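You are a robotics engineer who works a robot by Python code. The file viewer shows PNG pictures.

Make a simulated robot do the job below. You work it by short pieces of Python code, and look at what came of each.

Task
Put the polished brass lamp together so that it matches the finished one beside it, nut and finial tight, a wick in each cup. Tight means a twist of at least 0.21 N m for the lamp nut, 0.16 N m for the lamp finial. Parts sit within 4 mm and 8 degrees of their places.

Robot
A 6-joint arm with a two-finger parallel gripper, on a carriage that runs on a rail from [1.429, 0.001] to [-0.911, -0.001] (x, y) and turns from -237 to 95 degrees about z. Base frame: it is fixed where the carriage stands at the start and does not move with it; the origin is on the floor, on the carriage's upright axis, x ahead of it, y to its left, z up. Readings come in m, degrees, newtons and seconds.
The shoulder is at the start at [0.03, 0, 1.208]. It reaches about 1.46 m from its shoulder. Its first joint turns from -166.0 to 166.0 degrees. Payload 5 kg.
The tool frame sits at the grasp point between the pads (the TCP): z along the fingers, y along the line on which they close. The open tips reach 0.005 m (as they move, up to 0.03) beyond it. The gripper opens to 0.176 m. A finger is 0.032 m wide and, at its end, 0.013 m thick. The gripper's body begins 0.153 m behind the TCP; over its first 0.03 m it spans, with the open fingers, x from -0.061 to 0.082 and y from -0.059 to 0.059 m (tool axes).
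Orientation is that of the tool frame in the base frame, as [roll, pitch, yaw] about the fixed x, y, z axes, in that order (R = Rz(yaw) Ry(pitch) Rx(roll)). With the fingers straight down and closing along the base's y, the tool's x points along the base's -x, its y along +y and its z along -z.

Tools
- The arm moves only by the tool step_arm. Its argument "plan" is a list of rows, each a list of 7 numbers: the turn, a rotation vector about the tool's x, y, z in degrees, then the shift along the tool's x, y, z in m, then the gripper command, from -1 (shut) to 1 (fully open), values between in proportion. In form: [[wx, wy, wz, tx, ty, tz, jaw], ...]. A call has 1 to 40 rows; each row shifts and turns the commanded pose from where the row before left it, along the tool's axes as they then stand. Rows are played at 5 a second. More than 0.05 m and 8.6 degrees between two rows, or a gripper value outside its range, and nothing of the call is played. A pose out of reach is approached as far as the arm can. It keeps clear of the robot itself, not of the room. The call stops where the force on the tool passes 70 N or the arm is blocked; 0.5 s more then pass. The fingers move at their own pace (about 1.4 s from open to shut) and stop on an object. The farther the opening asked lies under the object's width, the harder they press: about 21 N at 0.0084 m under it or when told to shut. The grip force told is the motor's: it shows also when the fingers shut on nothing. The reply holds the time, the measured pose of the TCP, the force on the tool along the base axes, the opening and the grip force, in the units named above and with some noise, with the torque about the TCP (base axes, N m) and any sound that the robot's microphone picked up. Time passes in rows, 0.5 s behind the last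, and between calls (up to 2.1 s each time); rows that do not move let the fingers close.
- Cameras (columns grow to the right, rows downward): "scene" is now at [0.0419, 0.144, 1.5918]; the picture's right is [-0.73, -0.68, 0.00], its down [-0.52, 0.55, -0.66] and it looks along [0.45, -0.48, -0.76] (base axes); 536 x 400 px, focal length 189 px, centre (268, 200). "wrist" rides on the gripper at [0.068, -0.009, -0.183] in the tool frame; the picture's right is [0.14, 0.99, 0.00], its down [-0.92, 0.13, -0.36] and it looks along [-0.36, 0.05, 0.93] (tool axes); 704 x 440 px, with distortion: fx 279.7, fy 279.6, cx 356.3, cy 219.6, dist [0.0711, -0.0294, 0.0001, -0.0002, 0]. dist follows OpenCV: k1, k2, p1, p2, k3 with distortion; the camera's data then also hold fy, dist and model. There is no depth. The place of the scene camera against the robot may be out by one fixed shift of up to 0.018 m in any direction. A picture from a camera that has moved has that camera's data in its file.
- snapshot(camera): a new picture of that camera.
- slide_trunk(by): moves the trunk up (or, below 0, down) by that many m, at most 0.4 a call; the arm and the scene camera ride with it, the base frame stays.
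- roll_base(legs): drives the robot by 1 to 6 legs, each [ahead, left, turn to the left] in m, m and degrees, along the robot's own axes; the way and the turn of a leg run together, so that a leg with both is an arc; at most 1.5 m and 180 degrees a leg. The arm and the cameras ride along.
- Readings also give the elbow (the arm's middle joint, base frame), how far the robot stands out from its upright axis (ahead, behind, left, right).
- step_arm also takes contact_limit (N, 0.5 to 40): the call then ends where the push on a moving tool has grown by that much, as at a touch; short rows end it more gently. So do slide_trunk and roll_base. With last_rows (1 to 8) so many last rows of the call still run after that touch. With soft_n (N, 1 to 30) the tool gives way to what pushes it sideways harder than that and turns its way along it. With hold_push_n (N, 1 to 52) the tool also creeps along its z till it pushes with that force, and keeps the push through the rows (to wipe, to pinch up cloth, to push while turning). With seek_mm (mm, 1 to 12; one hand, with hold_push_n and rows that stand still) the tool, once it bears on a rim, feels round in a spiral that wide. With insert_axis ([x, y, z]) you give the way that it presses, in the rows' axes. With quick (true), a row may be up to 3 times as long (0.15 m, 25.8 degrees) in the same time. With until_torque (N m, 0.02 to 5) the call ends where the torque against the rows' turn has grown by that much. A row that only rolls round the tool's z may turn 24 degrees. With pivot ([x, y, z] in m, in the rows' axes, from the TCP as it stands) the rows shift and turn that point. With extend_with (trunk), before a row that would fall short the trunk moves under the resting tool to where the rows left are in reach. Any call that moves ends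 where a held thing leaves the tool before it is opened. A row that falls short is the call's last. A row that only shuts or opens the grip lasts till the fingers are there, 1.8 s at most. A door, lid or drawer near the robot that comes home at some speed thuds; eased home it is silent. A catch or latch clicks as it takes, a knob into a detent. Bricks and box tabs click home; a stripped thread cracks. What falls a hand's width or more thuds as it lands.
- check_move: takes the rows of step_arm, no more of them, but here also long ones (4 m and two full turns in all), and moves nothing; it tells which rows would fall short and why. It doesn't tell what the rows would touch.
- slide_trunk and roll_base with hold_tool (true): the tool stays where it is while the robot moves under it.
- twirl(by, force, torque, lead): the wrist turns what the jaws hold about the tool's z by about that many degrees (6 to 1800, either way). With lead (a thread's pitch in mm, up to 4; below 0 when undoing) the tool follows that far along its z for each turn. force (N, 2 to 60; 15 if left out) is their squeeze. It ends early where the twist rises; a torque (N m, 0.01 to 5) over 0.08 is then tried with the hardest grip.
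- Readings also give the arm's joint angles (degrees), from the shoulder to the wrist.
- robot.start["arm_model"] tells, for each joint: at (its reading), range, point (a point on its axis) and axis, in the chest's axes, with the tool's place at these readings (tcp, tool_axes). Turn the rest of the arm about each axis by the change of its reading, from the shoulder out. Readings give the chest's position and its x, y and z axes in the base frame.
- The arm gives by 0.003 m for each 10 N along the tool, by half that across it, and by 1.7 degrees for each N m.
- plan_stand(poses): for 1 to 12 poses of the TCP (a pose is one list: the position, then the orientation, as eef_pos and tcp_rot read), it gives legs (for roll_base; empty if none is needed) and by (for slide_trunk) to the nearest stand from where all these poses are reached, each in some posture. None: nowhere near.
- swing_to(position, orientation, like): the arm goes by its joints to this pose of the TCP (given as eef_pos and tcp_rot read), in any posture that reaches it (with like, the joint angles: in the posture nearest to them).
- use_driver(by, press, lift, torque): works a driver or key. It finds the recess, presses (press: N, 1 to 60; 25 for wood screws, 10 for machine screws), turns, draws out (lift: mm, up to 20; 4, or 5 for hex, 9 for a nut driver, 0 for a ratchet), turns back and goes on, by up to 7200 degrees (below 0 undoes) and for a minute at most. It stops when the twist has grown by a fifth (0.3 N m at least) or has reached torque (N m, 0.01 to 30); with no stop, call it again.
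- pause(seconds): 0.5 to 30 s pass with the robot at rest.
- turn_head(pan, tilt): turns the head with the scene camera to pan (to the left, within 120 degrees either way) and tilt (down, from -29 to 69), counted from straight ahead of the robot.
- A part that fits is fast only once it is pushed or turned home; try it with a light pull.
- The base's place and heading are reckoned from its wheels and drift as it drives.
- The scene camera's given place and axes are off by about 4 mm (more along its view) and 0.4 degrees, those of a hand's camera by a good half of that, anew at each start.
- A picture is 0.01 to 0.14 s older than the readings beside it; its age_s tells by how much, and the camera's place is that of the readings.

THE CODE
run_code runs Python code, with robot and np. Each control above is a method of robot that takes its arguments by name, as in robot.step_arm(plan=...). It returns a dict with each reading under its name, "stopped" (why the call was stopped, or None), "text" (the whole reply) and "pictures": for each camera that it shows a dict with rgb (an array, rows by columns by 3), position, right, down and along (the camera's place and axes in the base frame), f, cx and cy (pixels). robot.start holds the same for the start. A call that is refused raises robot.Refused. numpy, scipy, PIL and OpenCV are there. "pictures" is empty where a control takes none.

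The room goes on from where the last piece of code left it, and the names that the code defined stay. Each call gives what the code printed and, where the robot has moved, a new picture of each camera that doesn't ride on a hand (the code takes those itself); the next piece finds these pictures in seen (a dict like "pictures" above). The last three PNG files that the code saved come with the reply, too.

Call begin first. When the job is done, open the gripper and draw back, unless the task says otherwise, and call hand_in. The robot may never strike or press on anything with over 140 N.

Request:
begin()

```text
The code runs in /workdir/runs/start0.
time_s: 0.0
eef_pos: [-0.0578, -0.6011, 1.0332]
tcp_rot: [-180.0, 0.0, 180.0]
contact_force: [-0.6, 0.4, -0.1]
wrist_torque: [0.01, 0.05, 0.01]
opening: 0.1761
grip_force: 0.1
joint angles: [98.3, 28.1, 0.0, 123.7, 0.0, 28.2, -98.3]
elbow: [-0.0186, -0.341, 1.7592]
trunk travel left (down, up): [-0.175, 0.175]
robot x, y, heading: [0.0018, 0.0022, -0.1]
stands out: [1.659, 1.141, 0.336, 0.722]
chest position: [-0.0008, -0.0002, 1.2078]
chest axes: [[1.0, 0.0, 0.0], [0.0, 1.0, 0.0], [0.0, 0.0, 1.0]]
head pan, tilt: [-46.8, 49.1]
at 0 s; pictures: scene
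```

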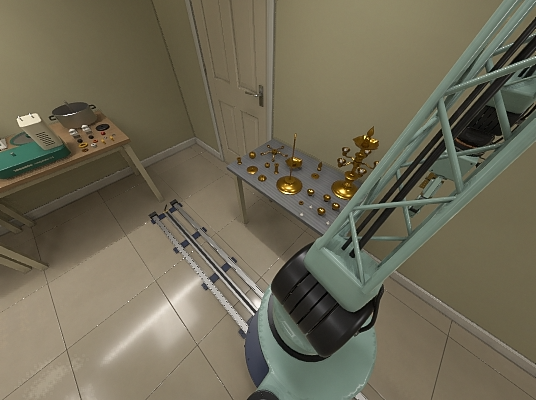

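```python
from PIL import Image
import json
print({k:v for k,v in robot.start.items() if k not in('pictures',)})
def save(p,name,scale=1):
    im=Image.fromarray(p['rgb'])
    if scale!=1: im=im.resize((int(im.width*scale),int(im.height*scale)),Image.LANCZOS)
    im.save(name)
r=robot.snapshot(camera='wrist')
p=r['pictures']['wrist']
print({k:v for k,v in p.items() if k!='rgb'})
save(p,'w.png',2)
r=robot.snapshot(camera='scene')
p=r['pictures']['scene']
print({k:v for k,v in p.items() if k!='rgb'})
Image.fromarray(p['rgb'][110:250,210:410]).resize((1400,980),Image.LANCZOS).save('s.png')
```

```text
{'stopped': None, 'text': 'time_s: 0.0\neef_pos: [-0.0578, -0.6011, 1.0332]\ntcp_rot: [-180.0, 0.0, 180.0]\ncontact_force: [-0.6, 0.4, -0.1]\nwrist_torque: [0.01, 0.05, 0.01]\nopening: 0.1761\ngrip_force: 0.1\njoint angles: [98.3, 28.1, 0.0, 123.7, 0.0, 28.2, -98.3]\nelbow: [-0.0186, -0.341, 1.7592]\ntrunk travel left (down, up): [-0.175, 0.175]\nrobot x, y, heading: [0.0018, 0.0022, -0.1]\nstands out: [1.659, 1.141, 0.336, 0.722]\nchest position: [-0.0008, -0.0002, 1.2078]\nchest axes: [[1.0, 0.0, 0.0], [0.0, 1.0, 0.0], [0.0, 0.0, 1.0]]\nhead pan, tilt: [-46.8, 49.1]', 'time_s': 0.0, 'eef_pos': [-0.0578, -0.6011, 1.0332], 'tcp_rot': [-180.0, 0.0, 180.0], 'contact_force': [-0.6, 0.4, -0.1], 'wrist_torque': [0.01, 0.05, 0.01], 'opening': 0.1761, 'grip_force': 0.1, 'joint angles': [98.3, 28.1, 0.0, 123.7, 0.0, 28.2, -98.3], 'elbow': [-0.0186, -0.341, 1.7592], 'trunk travel left (down, up)': [-0.175, 0.175], 'robot x, y, heading': [0.0018, 0.0022, -0.1], 'stands out': [1.659, 1.141, 0.336, 0.722], 'chest position': [-0.0008, -0.0002, 1.2078], 'chest axes': [[1.0, 0.0, 0.0], [0.0, 1.0, 0.0], [0.0, 0.0, 1.0]], 'head pan, tilt': [-46.8, 49.1], 'arm_model': {'at': [98.29, 28.14, 0.0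, 123.66, -0.01, 28.19, -98.28], 'range': [[-164.0, 164.0], [-84.0, 118.0], [0.0, 0.0], [2.0, 147.0], [-164.0, 164.0], [-115.0, 115.0], [-172.0, 172.0]], 'point': [[0.03, 0.0, -0.178], [0.03, 0.0, 0.0], [0.0167, -0.091, 0.1718], [-0.0199, -0.3425, 0.5516], [-0.0359, -0.4521, 0.4402], [-0.0577, -0.6016, 0.1583], [-0.0577, -0.6016, 0.0883]], 'axis': [[0.0, 0.0, -1.0], [0.9896, -0.1442, 0.0], [0.0, 0.0, 0.0], [0.9896, -0.1442, 0.0], [-0.0681, -0.4675, -0.8814], [0.9896, -0.144, -0.0001], [-0.0001, 0.0, -1.0]], 'slides': [False, False, False, False, False, False, False], 'tcp': [-0.0577, -0.6016, -0.1747], 'tool_axes': [[-1.0, 0.0, 0.0001], [0.0, 1.0, 0.0], [-0.0001, 0.0, -1.0]]}}
{'position': array([-0.1249, -0.612 ,  1.2166]), 'right': array([-1.389e-01,  9.903e-01, -9.000e-04]), 'down': array([0.9233, 0.1298, 0.3615]), 'along': array([ 0.3581,  0.0494, -0.9324]), 'f': 279.7, 'cx': 356.3, 'cy': 219.6, 'fy': 279.6, 'dist': array([ 0.0711, -0.0294,  0.0001, -0.0002,  0.    ]), 'model': 'radial', 'age_s': 0.026}
{'position': array([0.0419, 0.144 , 1.5918]), 'right': array([-0.7293, -0.6842,  0.    ]), 'down': array([-0.5168,  0.5508, -0.6554]), 'along': array([ 0.4484, -0.478 , -0.7553]), 'f': 188.8, 'cx': 268.0, 'cy': 200.0, 'age_s': 0.028}
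at 0 s; pictures: w.png, s.png
```

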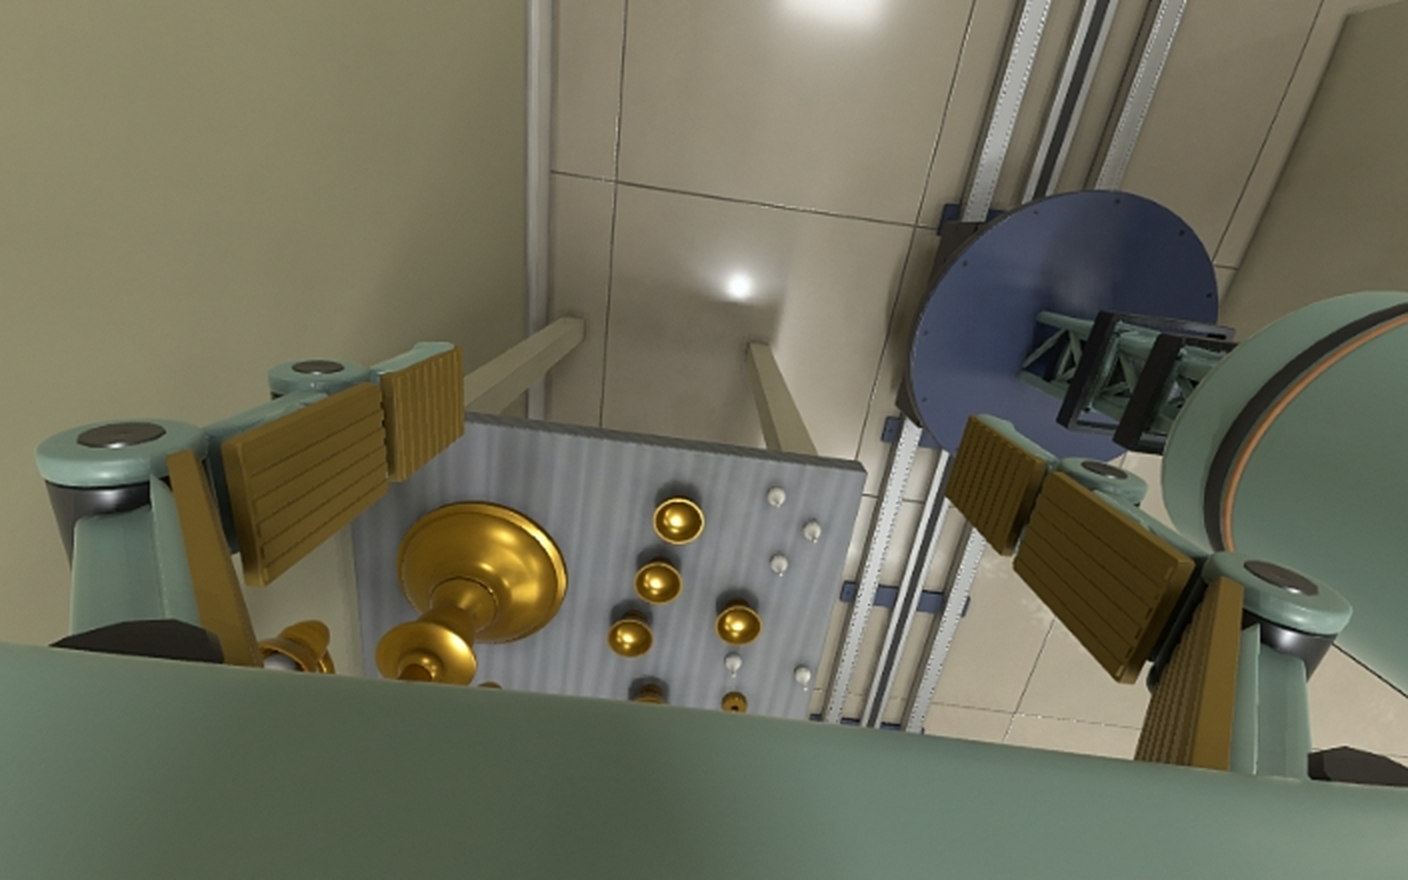

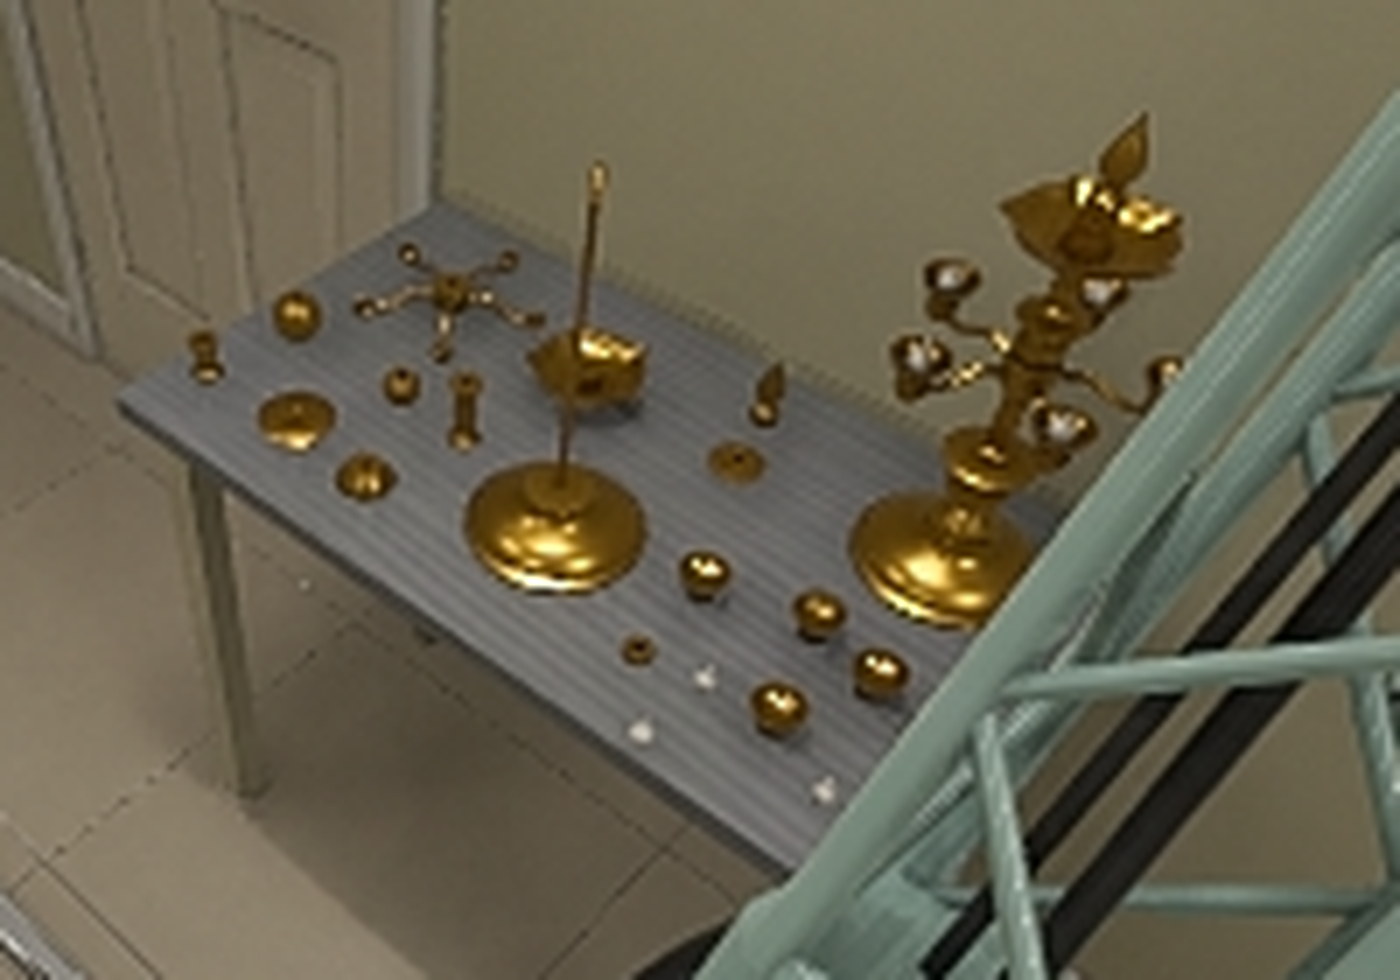

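```python
import cv2
from scipy.spatial.transform import Rotation as Rot
np.set_printoptions(precision=4,suppress=True,linewidth=150)
def ray(p,u,v):
    if 'dist' in p and p.get('dist') is not None:
        K=np.array([[p['f'],0,p['cx']],[0,p.get('fy',p['f']),p['cy']],[0,0,1]])
        x,y=cv2.undistortPoints(np.array([[[u,v]]],float),K,np.array(p['dist'],float))[0,0]
    else:
        x,y=(u-p['cx'])/p['f'],(v-p['cy'])/p['f']
    d=np.array(p['right'])*x+np.array(p['down'])*y+np.array(p['along'])
    return np.array(p['position'],float),d/np.linalg.norm(d)
def proj(p,P):
    P=np.atleast_2d(np.array(P,float))-np.array(p['position'])
    c=np.stack([P@np.array(p['right']),P@np.array(p['down']),P@np.array(p['along'])],1)
    x=c[:,0]/c[:,2];y=c[:,1]/c[:,2]
    if 'dist' in p and p.get('dist') is not None:
        k1,k2,p1,p2,k3=p['dist'];r2=x*x+y*y
        s=1+k1*r2+k2*r2*r2+k3*r2**3
        x,y=x*s+2*p1*x*y+p2*(r2+2*x*x),y*s+p1*(r2+2*y*y)+2*p2*x*y
    o=np.stack([p['f']*x+p['cx'],p.get('fy',p['f'])*y+p['cy']],1)
    return o[0] if len(o)==1 else o
def atz(p,u,v,z):
    o,d=ray(p,u,v);return o+d*(z-o[2])/d[2]
def tri(obs):
    A=np.zeros((3,3));b=np.zeros(3)
    for p,u,v in obs:
        o,d=ray(p,u,v);M=np.eye(3)-np.outer(d,d);A+=M;b+=M@o
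    X=np.linalg.solve(A,b)
    return X,[np.round(proj(p,X)-[u,v],1) for p,u,v in obs]
S0=p
W0=robot.snapshot(camera='wrist')['pictures']['wrist']
def sp(x,y): return (S0,210+x/7-0.5,110+y/7-0.5)
def wp(x,y): return (W0,x/2-.5,y/2-.5)
print('wick',tri([sp(640,733),wp(803,676)]))
print('wick',tri([sp(705,678),wp(733,664)]))
print('wick',tri([sp(824,792),wp(779,565)]))
print('nut',tri([sp(638,648),wp(734,703)]))
print('cup',tri([sp(778,702),wp(738,622)]))
z=0.72
for n,(x,y) in dict(c1=(120,402),c2=(440,200),base=(555,525),ref=(945,555),spider=(450,295)).items():
    print(n,atz(*sp(x,y),z))
print(atz(*wp(865,470),z),atz(*wp(480,570),z))
```

```text
wick (array([ 0.3394, -0.4499,  0.7231]), [array([0.4, 1.3]), array([-1.6,  3.3])])
wick (array([ 0.3327, -0.5309,  0.7258]), [array([0.4, 1.4]), array([-1.9,  3.6])])
wick (array([ 0.1992, -0.5023,  0.7245]), [array([0.6, 1.3]), array([-1.7,  3.2])])
nut (array([ 0.3941, -0.521 ,  0.721 ]), [array([0.4, 1.7]), array([-2.2,  4.3])])
cup (array([ 0.2673, -0.5372,  0.7407]), [array([0.6, 1.9]), array([-2.6,  4.9])])
c1 [ 0.9929 -0.4339  0.72  ]
c2 [ 1.0117 -0.9442  0.72  ]
base [ 0.5521 -0.5999  0.72  ]
ref [ 0.2653 -0.8149  0.72  ]
spider [ 0.8706 -0.8059  0.72  ]
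[ 0.0761 -0.4364  0.72  ] [ 0.2414 -0.8041  0.72  ]
at 0 s; pictures: none, as the robot has not moved
```

```python
def zat(p,u,v,xy):
    o,d=ray(p,u,v);t=(np.array(xy)-o[:2])@d[:2]/(d[:2]@d[:2]);return o+d*t
print('rod top',zat(*sp(598,165),(0.552,-0.6)),'ref top',zat(*sp(1145,115),(0.265,-0.815)))
ST={'r':robot.start,'jaw':1.0}
def Rof(rpy): return Rot.from_euler('xyz',rpy,degrees=True).as_matrix()
def rpy(R): return Rot.from_matrix(R).as_euler('xyz',degrees=True)
def upd(r):
    if 'eef_pos' in r: ST['r']=r
    return r
def cur():
    r=ST['r'];return np.array(r['eef_pos'],float),Rof(r['tcp_rot'])
def brief(r=None):
    r=r or ST['r']
    print('pos',r['eef_pos'],'rot',r['tcp_rot'],'F',r['contact_force'],'T',r.get('wrist_torque'),'open',r['opening'],'grip',r['grip_force'],'J',r.get('joint angles'),'stop',r['stopped'], ('SOUND '+[l for l in r['text'].split('\n') if 'sound' in l.lower()][0]) if 'sound' in r['text'].lower() else '')
def rows_to(P0,R0,P1,R1,jaw,step=0.04,astep=7.0,nmin=1):
    rv=Rot.from_matrix(R0.T@R1).as_rotvec()
    n=int(max(nmin,np.ceil(np.linalg.norm(P1-P0)/step),np.ceil(np.degrees(np.linalg.norm(rv))/astep)))
    rows=[];R=R0.copy()
    for i in range(n):
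        t=R.T@((P1-P0)/n)
        rows.append([*map(float,np.degrees(rv/n)),*map(float,t),float(jaw)])
        R=R@Rot.from_rotvec(rv/n).as_matrix()
    return rows
def go(P=None,R=None,jaw=None,step=0.04,astep=7.0,nmin=1,tail=0,quiet=False,**kw):
    P0,R0=cur()
    P1=P0 if P is None else np.array(P,float);R1=R0 if R is None else R
    if jaw is not None: ST['jaw']=jaw
    rows=rows_to(P0,R0,P1,R1,ST['jaw'],step,astep,nmin)+[[0,0,0,0,0,0,float(ST['jaw'])]]*tail
    for i in range(0,len(rows),40):
        r=upd(robot.step_arm(plan=rows[i:i+40],**kw))
        if r['stopped']: break
    if not quiet: brief(r)
    return r
def chk(P,R,frm=None):
    P0,R0=cur()
    rows=rows_to(P0,R0,np.array(P,float),R,ST['jaw'],0.1,15)
    r=robot.check_move(plan=rows);print(r['text']);return r
def snap(c='wrist'):
    r=robot.snapshot(camera=c);upd(r);return r['pictures'][c]
def tool(az,el,roll=0):
    # fingers point at azimuth az (deg), el deg below horizontal; tool x (camera side) is up for roll=0
    a,e=np.radians([az,el])
    z=np.array([np.cos(a)*np.cos(e),np.sin(a)*np.cos(e),-np.sin(e)])
    x=np.array([np.cos(a)*np.sin(e),np.sin(a)*np.sin(e),np.cos(e)])
    R=np.stack([x,np.cross(z,x),z],1)
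    return R@Rot.from_euler('z',roll,degrees=True).as_matrix()
print(rpy(tool(180,90)),rpy(tool(-90,45)))
r=go([-0.058,-0.55,1.25]);print(r['text']);print(r.keys(),r['pictures'].keys())
```

```text
rod top [ 0.5514 -0.6004  1.0868] ref top [ 0.261  -0.8159  1.1469]
[180.   0. 180.] [180. -45. -90.]
pos [-0.058, -0.5518, 1.2512] rot [-179.5, -0.1, 179.9] F [-0.4, -0.5, -0.4] T [0.02, -0.01, -0.01] open 0.1761 grip 0.1 J [99.2, 10.0, 0.0, 118.2, 0.0, 51.3, -99.2] stop None 
time_s: 1.7
eef_pos: [-0.058, -0.5518, 1.2512]
tcp_rot: [-179.5, -0.1, 179.9]
contact_force: [-0.4, -0.5, -0.4]
wrist_torque: [0.02, -0.01, -0.01]
opening: 0.1761
grip_force: 0.1
joint angles: [99.2, 10.0, 0.0, 118.2, 0.0, 51.3, -99.2]
elbow: [0.0036, -0.1538, 1.84]
joints allow a turn about the tool's z of: [270.0, -70.0]
trunk travel left (down, up): [-0.175, 0.175]
robot x, y, heading: [0.0018, 0.0022, -0.1]
stands out: [1.659, 1.141, 0.335, 0.67]
chest position: [-0.0008, -0.0004, 1.2078]
chest axes: [[1.0, 0.0, 0.0], [0.0, 1.0, 0.0002], [0.0, -0.0002, 1.0]]
head pan, tilt: [-46.8, 49.1]
dict_keys(['stopped', 'text', 'time_s', 'eef_pos', 'tcp_rot', 'contact_force', 'wrist_torque', 'opening', 'grip_force', 'joint angles', 'elbow', "joints allow a turn about the tool's z of", 'trunk travel left (down, up)', 'robot x, y, heading', 'stands out', 'chest position', 'chest axes', 'head pan, tilt', 'pictures']) dict_keys([])
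at 2 s; pictures: scene
```

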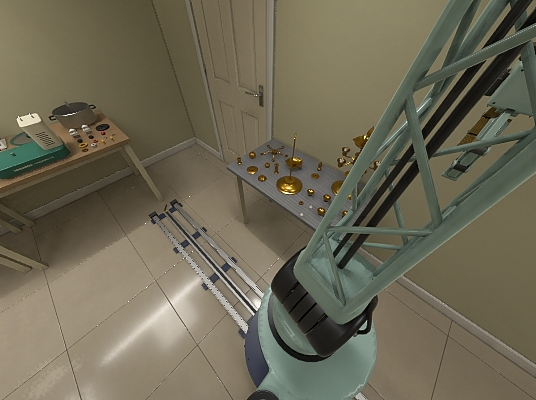

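```python
import time
AM=robot.start['arm_model']
from scipy.optimize import least_squares
def fk(q,chest=None,full=False):
    T=np.eye(4);pts=[]
    for i in range(7):
        a=np.array(AM['axis'][i],float);pt=np.array(AM['point'][i],float)
        pts.append(T[:3,:3]@pt+T[:3,3])
        if np.linalg.norm(a)<0.5: continue
        R=Rot.from_rotvec(a/np.linalg.norm(a)*np.radians(q[i]-AM['at'][i])).as_matrix()
        M=np.eye(4);M[:3,:3]=R;M[:3,3]=pt-R@pt;T=T@M
    P=T[:3,:3]@np.array(AM['tcp'])+T[:3,3];R=T[:3,:3]@np.array(AM['tool_axes']).T
    c=np.array(ST['r']['chest position']) if chest is None else np.array(chest)
    return (P+c,R,np.array(pts)+c) if full else (P+c,R)
IDX=[0,1,3,4,5,6]
def ik(P,R,q0=None,chest=None):
    q0=np.array(ST['r']['joint angles'] if q0 is None else q0,float)
    lo=np.array([AM['range'][i][0] for i in IDX]);hi=np.array([AM['range'][i][1] for i in IDX])
    def f(x):
        q=np.zeros(7);q[IDX]=x;p,r=fk(q,chest)
        return np.r_[(p-P)*5,Rot.from_matrix(r.T@R).as_rotvec()]
    s=least_squares(f,np.clip(q0[IDX],lo+.01,hi-.01),bounds=(lo,hi))
    q=np.zeros(7);q[IDX]=s.x;return np.round(q,1),round(float(np.linalg.norm(s.fun)),4)
print(fk(ST['r']['joint angles']))
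def tb(az,el): return tool(az,el,180)
go([0.03,-0.52,1.25],tb(-90,90))
r=upd(robot.roll_base(legs=[[0.5,0,0]]));print(r['text'])
V={}
V['t1']=snap();save(V['t1'],'w.png',2)
```

```text
(array([-0.0599, -0.5507,  1.2512]), array([[-1.    , -0.    , -0.0014],
       [-0.    ,  1.    , -0.0085],
       [ 0.0014, -0.0085, -1.    ]]))
pos [0.0293, -0.5187, 1.2486] rot [179.7, -0.4, 89.9] F [0.2, -0.1, 0.4] T [0.0, -0.06, 0.01] open 0.1761 grip 0.0 J [90.1, 7.5, 0.0, 121.9, 0.2, 51.0, -0.2] stop None 
time_s: 8.1
eef_pos: [0.5207, -0.5176, 1.249]
tcp_rot: [179.8, -0.5, 90.2]
contact_force: [0.1, 0.0, -1.1]
wrist_torque: [0.01, 0.0, -0.02]
opening: 0.1761
grip_force: 0.0
joint angles: [90.2, 7.6, 0.0, 121.9, 0.3, 51.0, -0.4]
elbow: [0.521, -0.1306, 1.8458]
trunk travel left (down, up): [-0.175, 0.175]
robot x, y, heading: [0.4907, 0.0028, 0.4]
stands out: [1.169, 1.631, 0.335, 0.582]
chest position: [0.4902, 0.0007, 1.2082]
chest axes: [[1.0, 0.003, -0.0001], [-0.003, 1.0, 0.0], [0.0001, 0.0, 1.0]]
head pan, tilt: [-46.8, 49.1]
at 8 s; pictures: scene, w.png
```

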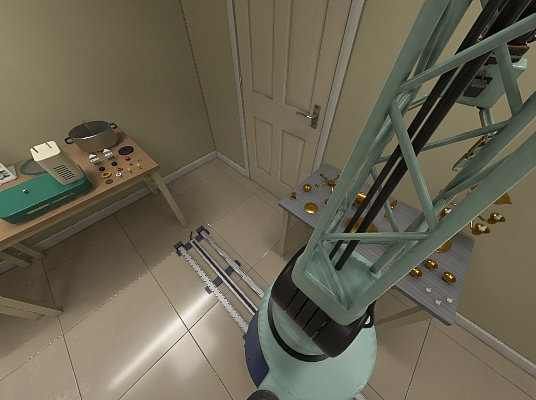

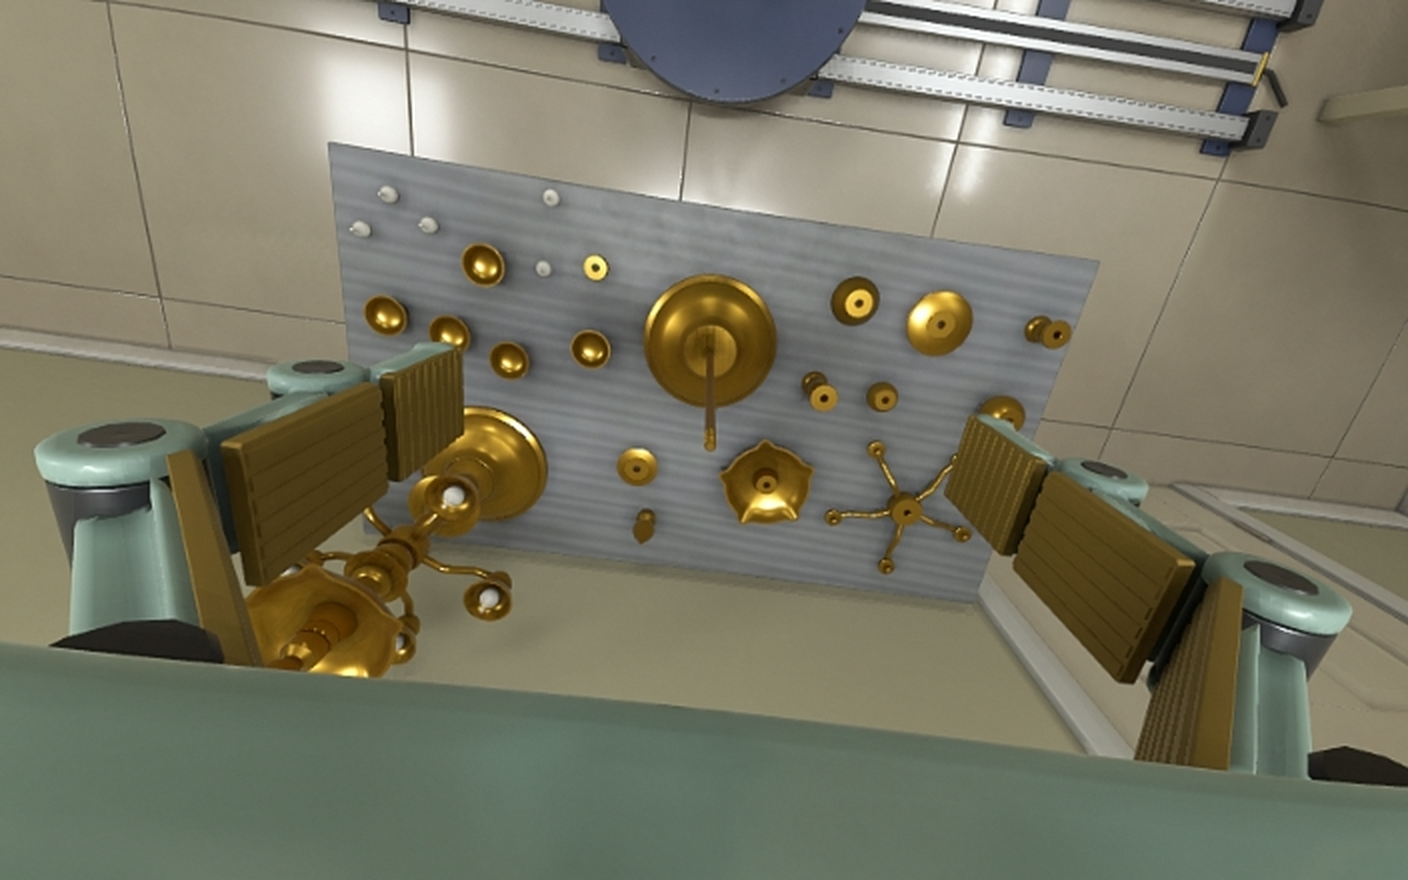

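```python
p=V['t1']
parts0=dict(bell=(855,300),saucer=(940,322),spoolS=(1038,328),spoolT=(817,387),ballS=(881,396),ballL=(1002,413),disc=(637,466),finial=(646,520),dish=(765,478),spider=(903,508),nut=(595,267),base=(711,340),ref=(488,463))
for k,(x,y) in parts0.items(): print(k,atz(p,x/2,y/2,0.73))
for x,y in [(329,143),(1098,262),(978,603),(365,525)]: print(atz(p,x/2,y/2,0.72))
for P,az,el in [([0.265,-0.58,0.95],-90,25),([0.265,-0.58,0.85],-90,25),([0.3,-0.58,0.95],-100,25),([0.3,-0.58,1.1],-100,25),([0.2,-0.6,0.95],-75,25)]:
    print(P,az,el,ik(np.array(P),tb(az,el)))
```

```text
bell [ 0.6984 -0.5118  0.73  ]
saucer [ 0.8077 -0.5239  0.73  ]
spoolS [ 0.9273 -0.5157  0.73  ]
spoolT [ 0.6756 -0.6254  0.73  ]
ballS [ 0.7602 -0.626   0.73  ]
ballL [ 0.9202 -0.6274  0.73  ]
disc [ 0.4552 -0.7688  0.73  ]
finial [ 0.4757 -0.8501  0.73  ]
dish [ 0.6315 -0.7625  0.73  ]
spider [ 0.8303 -0.7808  0.73  ]
nut [ 0.3822 -0.5178  0.73  ]
base [ 0.5311 -0.5841  0.73  ]
ref [ 0.257  -0.7917  0.73  ]
[ 0.0862 -0.4332  0.72  ]
[ 0.9748 -0.4327  0.72  ]
[ 0.9854 -0.9254  0.72  ]
[ 0.0866 -0.915   0.72  ]
[0.265, -0.58, 0.95] -90 25 (array([136. ,  55.6,   0. , 147. , -47.4, -79.5, -15.2]), 0.1407)
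[0.265, -0.58, 0.85] -90 25 (array([132.8,  69.4,   0. , 147. , -38.5, -93.1, -23.9]), 0.0113)
[0.3, -0.58, 0.95] -100 25 (array([131.4,  55.2,   0. , 147. , -42.2, -78.7,  -9.4]), 0.3362)
[0.3, -0.58, 1.1] -100 25 (array([125.8,  25.9,   0. , 147. , -41.3, -47.1,  12. ]), 0.3372)
[0.2, -0.6, 0.95] -75 25 (array([142.2,  53.2,   0. , 137.5, -63.1, -69.5, -10.5]), 0.0)
at 8 s; pictures: none, as the robot has not moved
```

```python
for bx,bz in [(0.49,1.38),(0.7,1.208),(0.85,1.208),(0.0,1.208),(-0.1,1.208)]:
  print('base',bx,bz)
  for P,az,el in [([0.26,-0.56,0.85],-90,25),([0.26,-0.56,1.05],-90,25),([0.3,-0.56,0.95],-105,25),([0.531,-0.584,0.8],-120 if bx>.4 else -55,40),([0.531,-0.584,1.13],-120 if bx>.4 else -55,40)]:
    q0=[90+(30 if bx>.4 else -30),50,0,130,0,-60,0]
    print('  ',P,az,el,ik(np.array(P),tb(az,el),q0,[bx,0,bz]))
```

```text
base 0.49 1.38
   [0.26, -0.56, 0.85] -90 25 (array([135.2,  87.1,   0. , 135.4, -40.4, -96.9, -28.9]), 0.0)
   [0.26, -0.56, 1.05] -90 25 (array([137.7,  66.5,   0. , 147. , -45.9, -88.4, -24. ]), 0.0886)
   [0.3, -0.56, 0.95] -105 25 (array([ 120.2,   83.7,    0. ,  147. ,  -17.7, -115. ,  -13.9]), 0.0865)
   [0.531, -0.584, 0.8] -120 40 (array([ 69.1,  83.6,   0. , 135.5,  37.3, -78.8,  29.9]), 0.0)
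   [0.531, -0.584, 1.13] -120 40 (array([ 67.3,  43. ,   0. , 147. ,  53.9, -53.1,   5.5]), 0.1382)
base 0.7 1.208
   [0.26, -0.56, 0.85] -90 25 (array([151.2,  63.4,   0. , 129.9, -56.7, -71.9, -12.3]), 0.0)
   [0.26, -0.56, 1.05] -90 25 (array([151.2,  42.3,   0. , 135.2, -62.3, -63.8,   2.5]), 0.0)
   [0.3, -0.56, 0.95] -105 25 (array([142.7,  54.4,   0. , 144.8, -34.1, -80.6, -11.7]), 0.0)
   [0.531, -0.584, 0.8] -120 40 (array([ 99.3,  65.7,   0. , 147. ,  18.1, -79.1,  10.7]), 0.0911)
   [0.531, -0.584, 1.13] -120 40 (array([100.6,  17.5,   0. , 147. ,  31.6, -30.6, -13.5]), 0.1235)
base 0.85 1.208
   [0.26, -0.56, 0.85] -90 25 (array([157.4,  63.5,   0. , 113.4, -68.8, -63.8,   3.2]), 0.0)
   [0.26, -0.56, 1.05] -90 25 (array([157.4,  45.7,   0. , 118. , -75.5, -59.8,  17.5]), 0.0)
   [0.3, -0.56, 0.95] -105 25 (array([151.9,  53. ,   0. , 129.6, -46. , -66.8,  -2.1]), 0.0)
   [0.531, -0.584, 0.8] -120 40 (array([121.4,  64.1,   0. , 143.6,  -1.1, -77.7,  -0.7]), 0.0)
   [0.531, -0.584, 1.13] -120 40 (array([121.4,  21.8,   0. , 146.1,  -1.7, -37.9,   0.5]), 0.0)
base 0.0 1.208
   [0.26, -0.56, 0.85] -90 25 (array([ 45. ,  71.6,   0. , 147. ,  44.5, -93.6,  26.6]), 0.1049)
   [0.26, -0.56, 1.05] -90 25 (array([ 42.8,  38.9,   0. , 147. ,  58.5, -63.7,  -0.7]), 0.2744)
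   [0.3, -0.56, 0.95] -105 25 (array([ 37.6,  54.5,   0. , 145.1,  60.7, -73.7,  18.8]), 0.0)
   [0.531, -0.584, 0.8] -55 40 (array([ 46.6,  61.3,   0. , 133.3,   7.1, -64.5,   2.3]), 0.0)
   [0.531, -0.584, 1.13] -55 40 (array([ 46.6,  25.6,   0. , 135.5,  12.4, -31.4,  -5.2]), 0.0)
base -0.1 1.208
   [0.26, -0.56, 0.85] -90 25 (array([ 38. ,  67. ,   0. , 143. ,  45.8, -85.1,  23.3]), 0.0)
   [0.26, -0.56, 1.05] -90 25 (array([ 37. ,  41.3,   0. , 147. ,  53. , -69.1,   6.1]), 0.0583)
   [0.3, -0.56, 0.95] -105 25 (array([ 30.9,  53. ,   0. , 135.3,  70.6, -67.5,   8.7]), 0.0)
   [0.531, -0.584, 0.8] -55 40 (array([ 39.5,  60.7,   0. , 124.7,  14.4, -55.2,   1.7]), 0.0)
   [0.531, -0.584, 1.13] -55 40 (array([ 39.5,  29. ,   0. , 126.6,  26.6, -27.2, -13.9]), 0.0)
at 8 s; pictures: none, as the robot has not moved
```

```python
r=upd(robot.roll_base(legs=[[0.3,0,0]]));print(r['text'])
V['t2']=snap();save(V['t2'],'t2.png',2)
def path_ik(P,R,n=8):
    P0,R0=cur();q=ST['r']['joint angles'];rv=Rot.from_matrix(R0.T@R).as_rotvec()
    for i in range(1,n+1):
        q,e=ik(P0+(np.array(P)-P0)*i/n,R0@Rot.from_rotvec(rv*i/n).as_matrix(),q);print(q,e)
go([0.3,-0.52,1.25],tb(-100,70))
chk([0.26,-0.54,1.05],tb(-90,25))
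path_ik([0.26,-0.54,1.05],tb(-90,25))
```

```text
time_s: 10.4
eef_pos: [0.8196, -0.5179, 1.2476]
tcp_rot: [179.8, -0.5, 90.3]
contact_force: [0.1, -0.3, 0.6]
wrist_torque: [-0.03, 0.03, 0.0]
opening: 0.1761
grip_force: 0.1
joint angles: [90.2, 7.6, 0.0, 121.9, 0.3, 51.0, -0.4]
elbow: [0.8191, -0.1294, 1.8457]
trunk travel left (down, up): [-0.175, 0.175]
robot x, y, heading: [0.7848, 0.0001, 0.3]
stands out: [0.873, 1.928, 0.336, 0.582]
chest position: [0.7867, 0.0014, 1.2068]
chest axes: [[1.0, 0.0045, -0.0001], [-0.0045, 1.0, 0.0], [0.0001, 0.0, 1.0]]
head pan, tilt: [-46.8, 49.1]
pos [0.2996, -0.5207, 1.2503] rot [179.4, 19.6, 79.8] F [-0.7, 0.7, -1.0] T [0.0, 0.02, 0.01] open 0.1761 grip 0.0 J [140.9, 18.3, 0.0, 108.6, 20.7, 40.2, -55.2] stop None 
every row is in reach
[142.9  19.1   0.  112.9  33.   34.4 -69.1] 0.0
[145.1  20.6   0.  116.6  49.3  31.1 -87.7] 0.0
[ 147.4   22.8    0.   119.9   67.3   31.1 -108.5] 0.0
[ 149.6   25.8    0.   122.7   83.2   34.2 -127.6] 0.0
[ 151.6   29.4    0.   124.8   94.8   39.7 -142.7] 0.0
[ 153.5   33.7    0.   126.1  102.2   46.6 -154.2] 0.0
[ 155.3   38.5    0.   126.7  106.5   54.  -162.9] 0.0
[ 156.7   43.7    0.   126.4  108.6   61.5 -169.7] 0.0
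at 13 s; pictures: scene, t2.png
```

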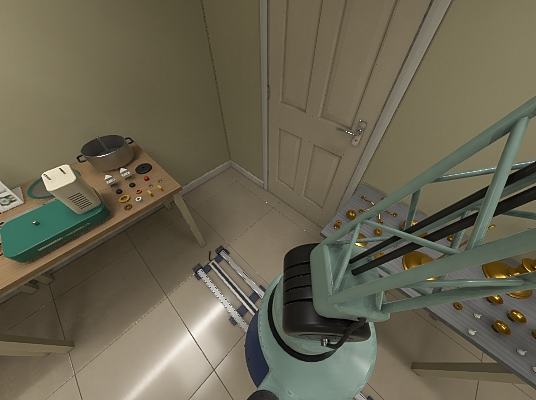

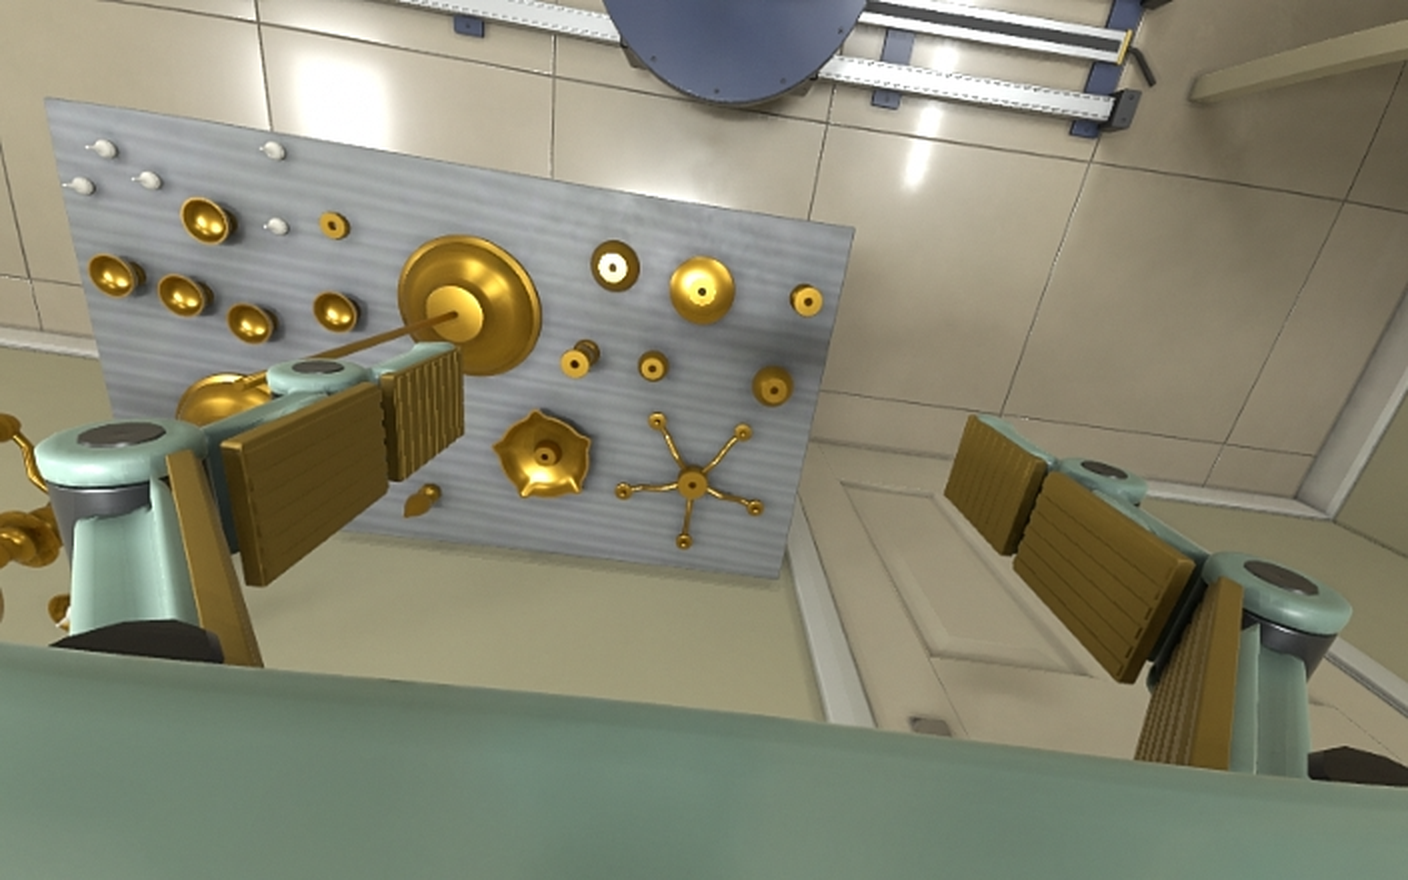

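```python
go([0.28,-0.50,1.22],tb(-90,45))
V['r0']=snap()
def show(p,name,box=None,scale=2,flip=None):
    a=p['rgb']
    im=Image.fromarray(a)
    if box: im=im.crop(box)
    im=im.resize((int(im.width*scale),int(im.height*scale)),Image.BICUBIC)
    if flip: im=im.rotate(180)
    im.save(name)
show(V['r0'],'a.png',flip=True)
path_ik([0.26,-0.54,1.0],tb(-95,25),4)
```

```text
pos [0.2811, -0.5016, 1.2209] rot [-178.7, 45.1, 90.8] F [1.4, -1.0, 0.2] T [0.08, 0.05, -0.06] open 0.1761 grip 0.0 J [153.8, 20.7, 0.0, 121.5, 74.6, 40.8, -124.9] stop None 
[ 154.2   26.2    0.   125.3   90.7   42.7 -142.6] 0.0
[ 154.9   32.8    0.   127.9  103.6   48.  -157.7] 0.0
[ 155.4   40.2    0.   129.1  112.6   55.4 -169. ] 0.0
[ 155.9   47.6    0.   127.3  114.5   61.6 -172. ] 0.0536
at 15 s; pictures: scene, a.png
```

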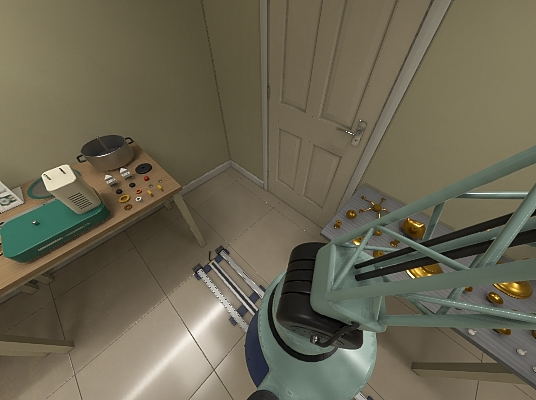

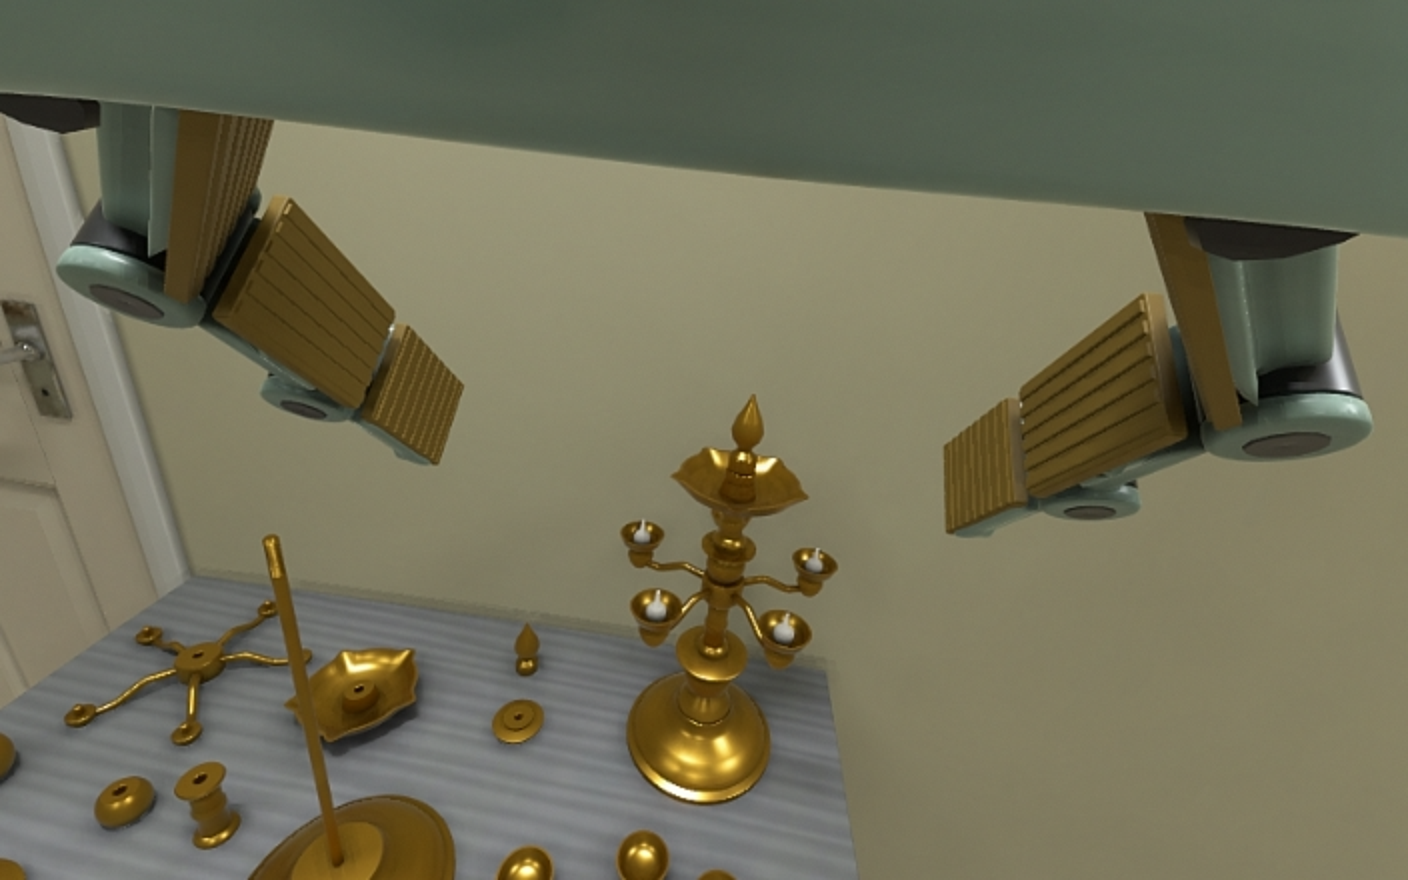

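```python
go([0.26,-0.59,1.08],tb(-88,30))
V['r1']=snap()
show(V['r1'],'a.png',box=(200,20,520,340),scale=4,flip=True)
path_ik([0.25,-0.58,0.93],tb(-85,32),3)
```

```text
pos [0.2607, -0.59, 1.0786] rot [179.2, 60.3, 91.4] F [0.1, 0.0, -0.9] T [-0.01, 0.03, 0.01] open 0.1761 grip 0.2 J [152.2, 40.1, 0.0, 121.6, 104.5, 53.9, -159.1] stop None 
[ 152.4   44.3    0.   120.9  105.3   54.5 -163.1] 0.0
[ 152.8   48.6    0.   119.7  105.9   54.9 -166.7] 0.0
[ 153.1   52.9    0.   118.1  106.3   55.1 -169.8] 0.0
at 16 s; pictures: scene, a.png
```

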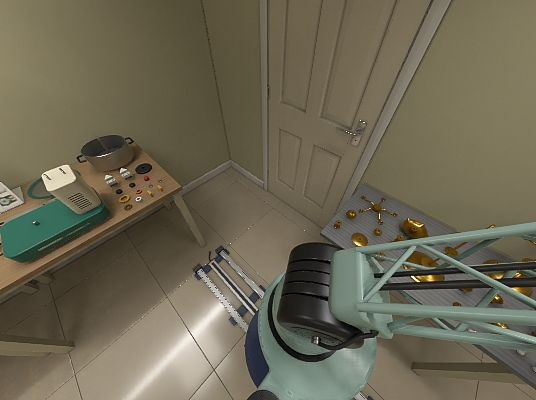

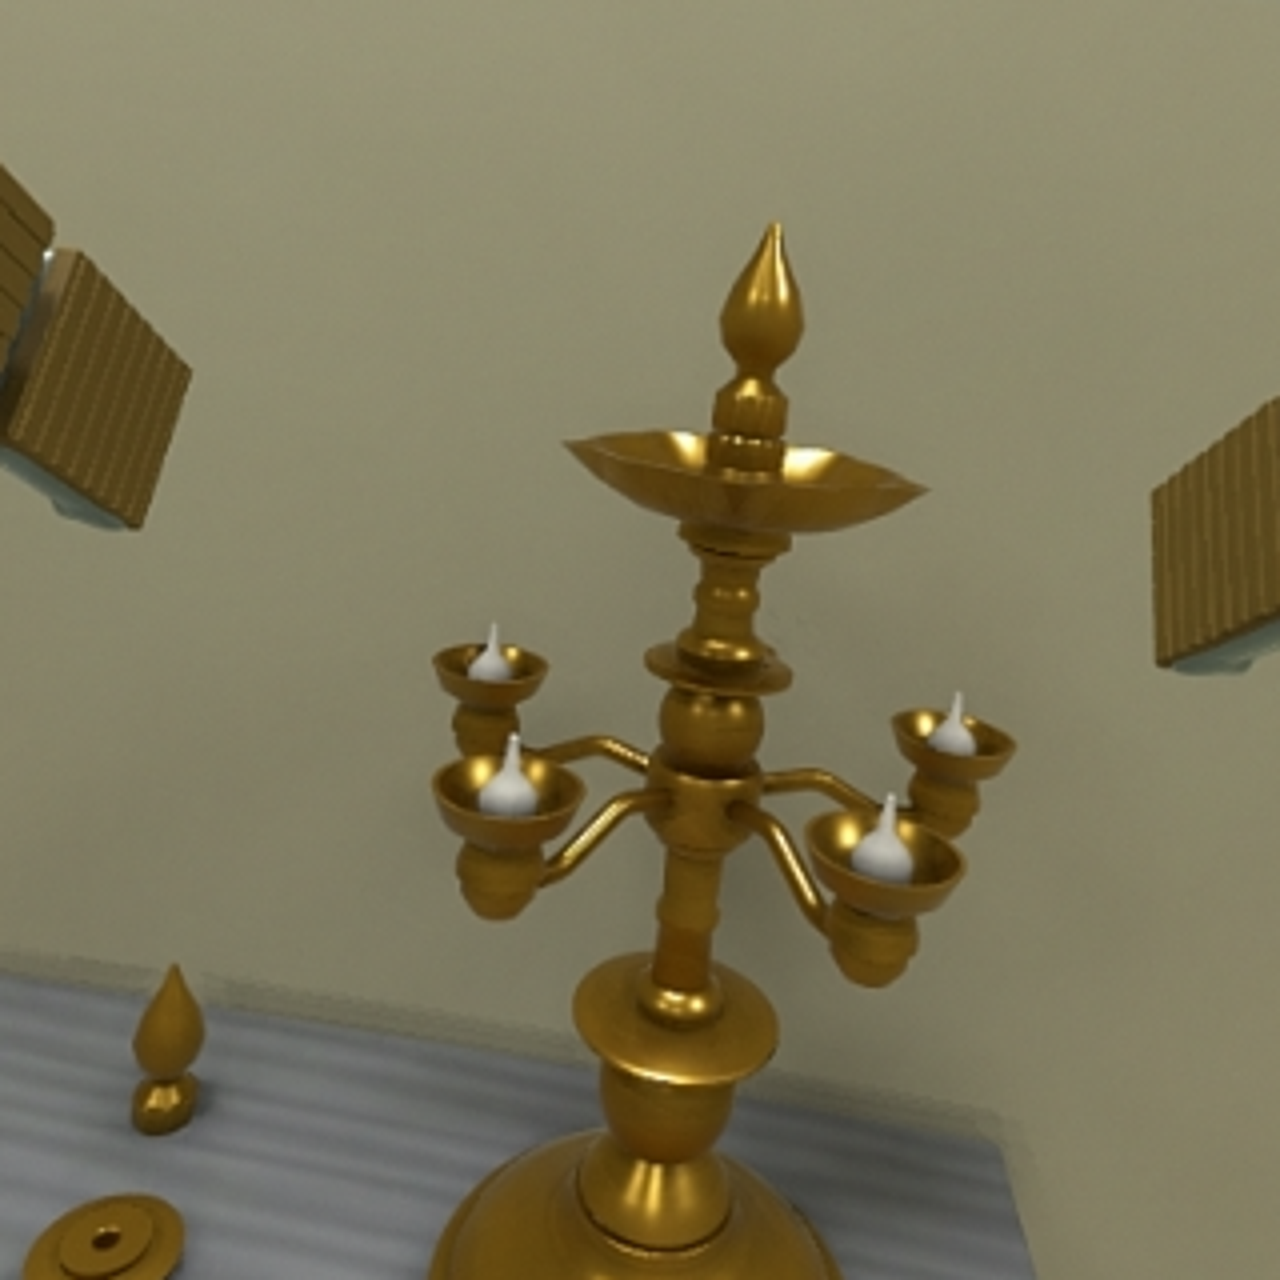

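```python
def rect(p,C,w,h,res=0.0004,n=None):
    # picture resampled on the upright plane through C that faces the camera
    C=np.array(C,float)
    if n is None: n=C-np.array(p['position'])
    n=np.array([n[0],n[1],0.]);n/=np.linalg.norm(n);rt=np.cross(n,[0,0,1.])
    us=np.arange(-w/2,w/2,res);vs=np.arange(h/2,-h/2,-res)
    U,W=np.meshgrid(us,vs);P=C+U.reshape(-1,1)*rt+W.reshape(-1,1)*np.array([0,0,1.])
    m=proj(p,P).reshape(len(vs),len(us),2).astype(np.float32)
    im=cv2.remap(p['rgb'],m[...,0],m[...,1],cv2.INTER_CUBIC)
    for z in np.arange(np.ceil((C[2]-h/2)*100),(C[2]+h/2)*100):
        y=int(round((C[2]+h/2-z/100)/res));cv2.line(im,(0,y),(12,y),(255,255,255),1)
        if z%2==0 or res<0.0003: cv2.putText(im,'%.2f'%(z/100),(14,y+4),0,0.4,(255,255,255),1)
    for u in np.arange(-int(w*50),int(w*50)+1):
        x=int(round((u/100+w/2)/res));cv2.line(im,(x,0),(x,16 if u==0 else 8),(255,255,255) if u else (255,0,0),1)
    return im
go([0.26,-0.585,0.97],tb(-88,30))
V['r2']=snap()
go([0.255,-0.60,0.84],tb(-83,33))
V['r3']=snap()
REF=np.array([0.257,-0.79])
Image.fromarray(np.hstack([rect(V[k],[*REF,0.94],0.2,0.48) for k in('r1','r2','r3')])).save('a.png')
show(V['r3'],'b.png',flip=True)
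```

```text
pos [0.2582, -0.5854, 0.9699] rot [179.8, 60.3, 92.1] F [-0.3, 1.0, -0.6] T [0.0, 0.03, -0.04] open 0.1761 grip 0.1 J [152.7, 49.8, 0.0, 121.1, 110.0, 56.8, -170.0] stop None 
pos [0.2536, -0.5955, 0.8408] rot [178.8, 56.6, 95.9] F [-0.1, -0.8, -0.3] T [-0.09, -0.04, 0.04] open 0.1761 grip 0.0 J [151.9, 60.6, 0.0, 113.5, 107.2, 54.6, -172.5] stop None
at 19 s; pictures: scene, a.png, b.png
```

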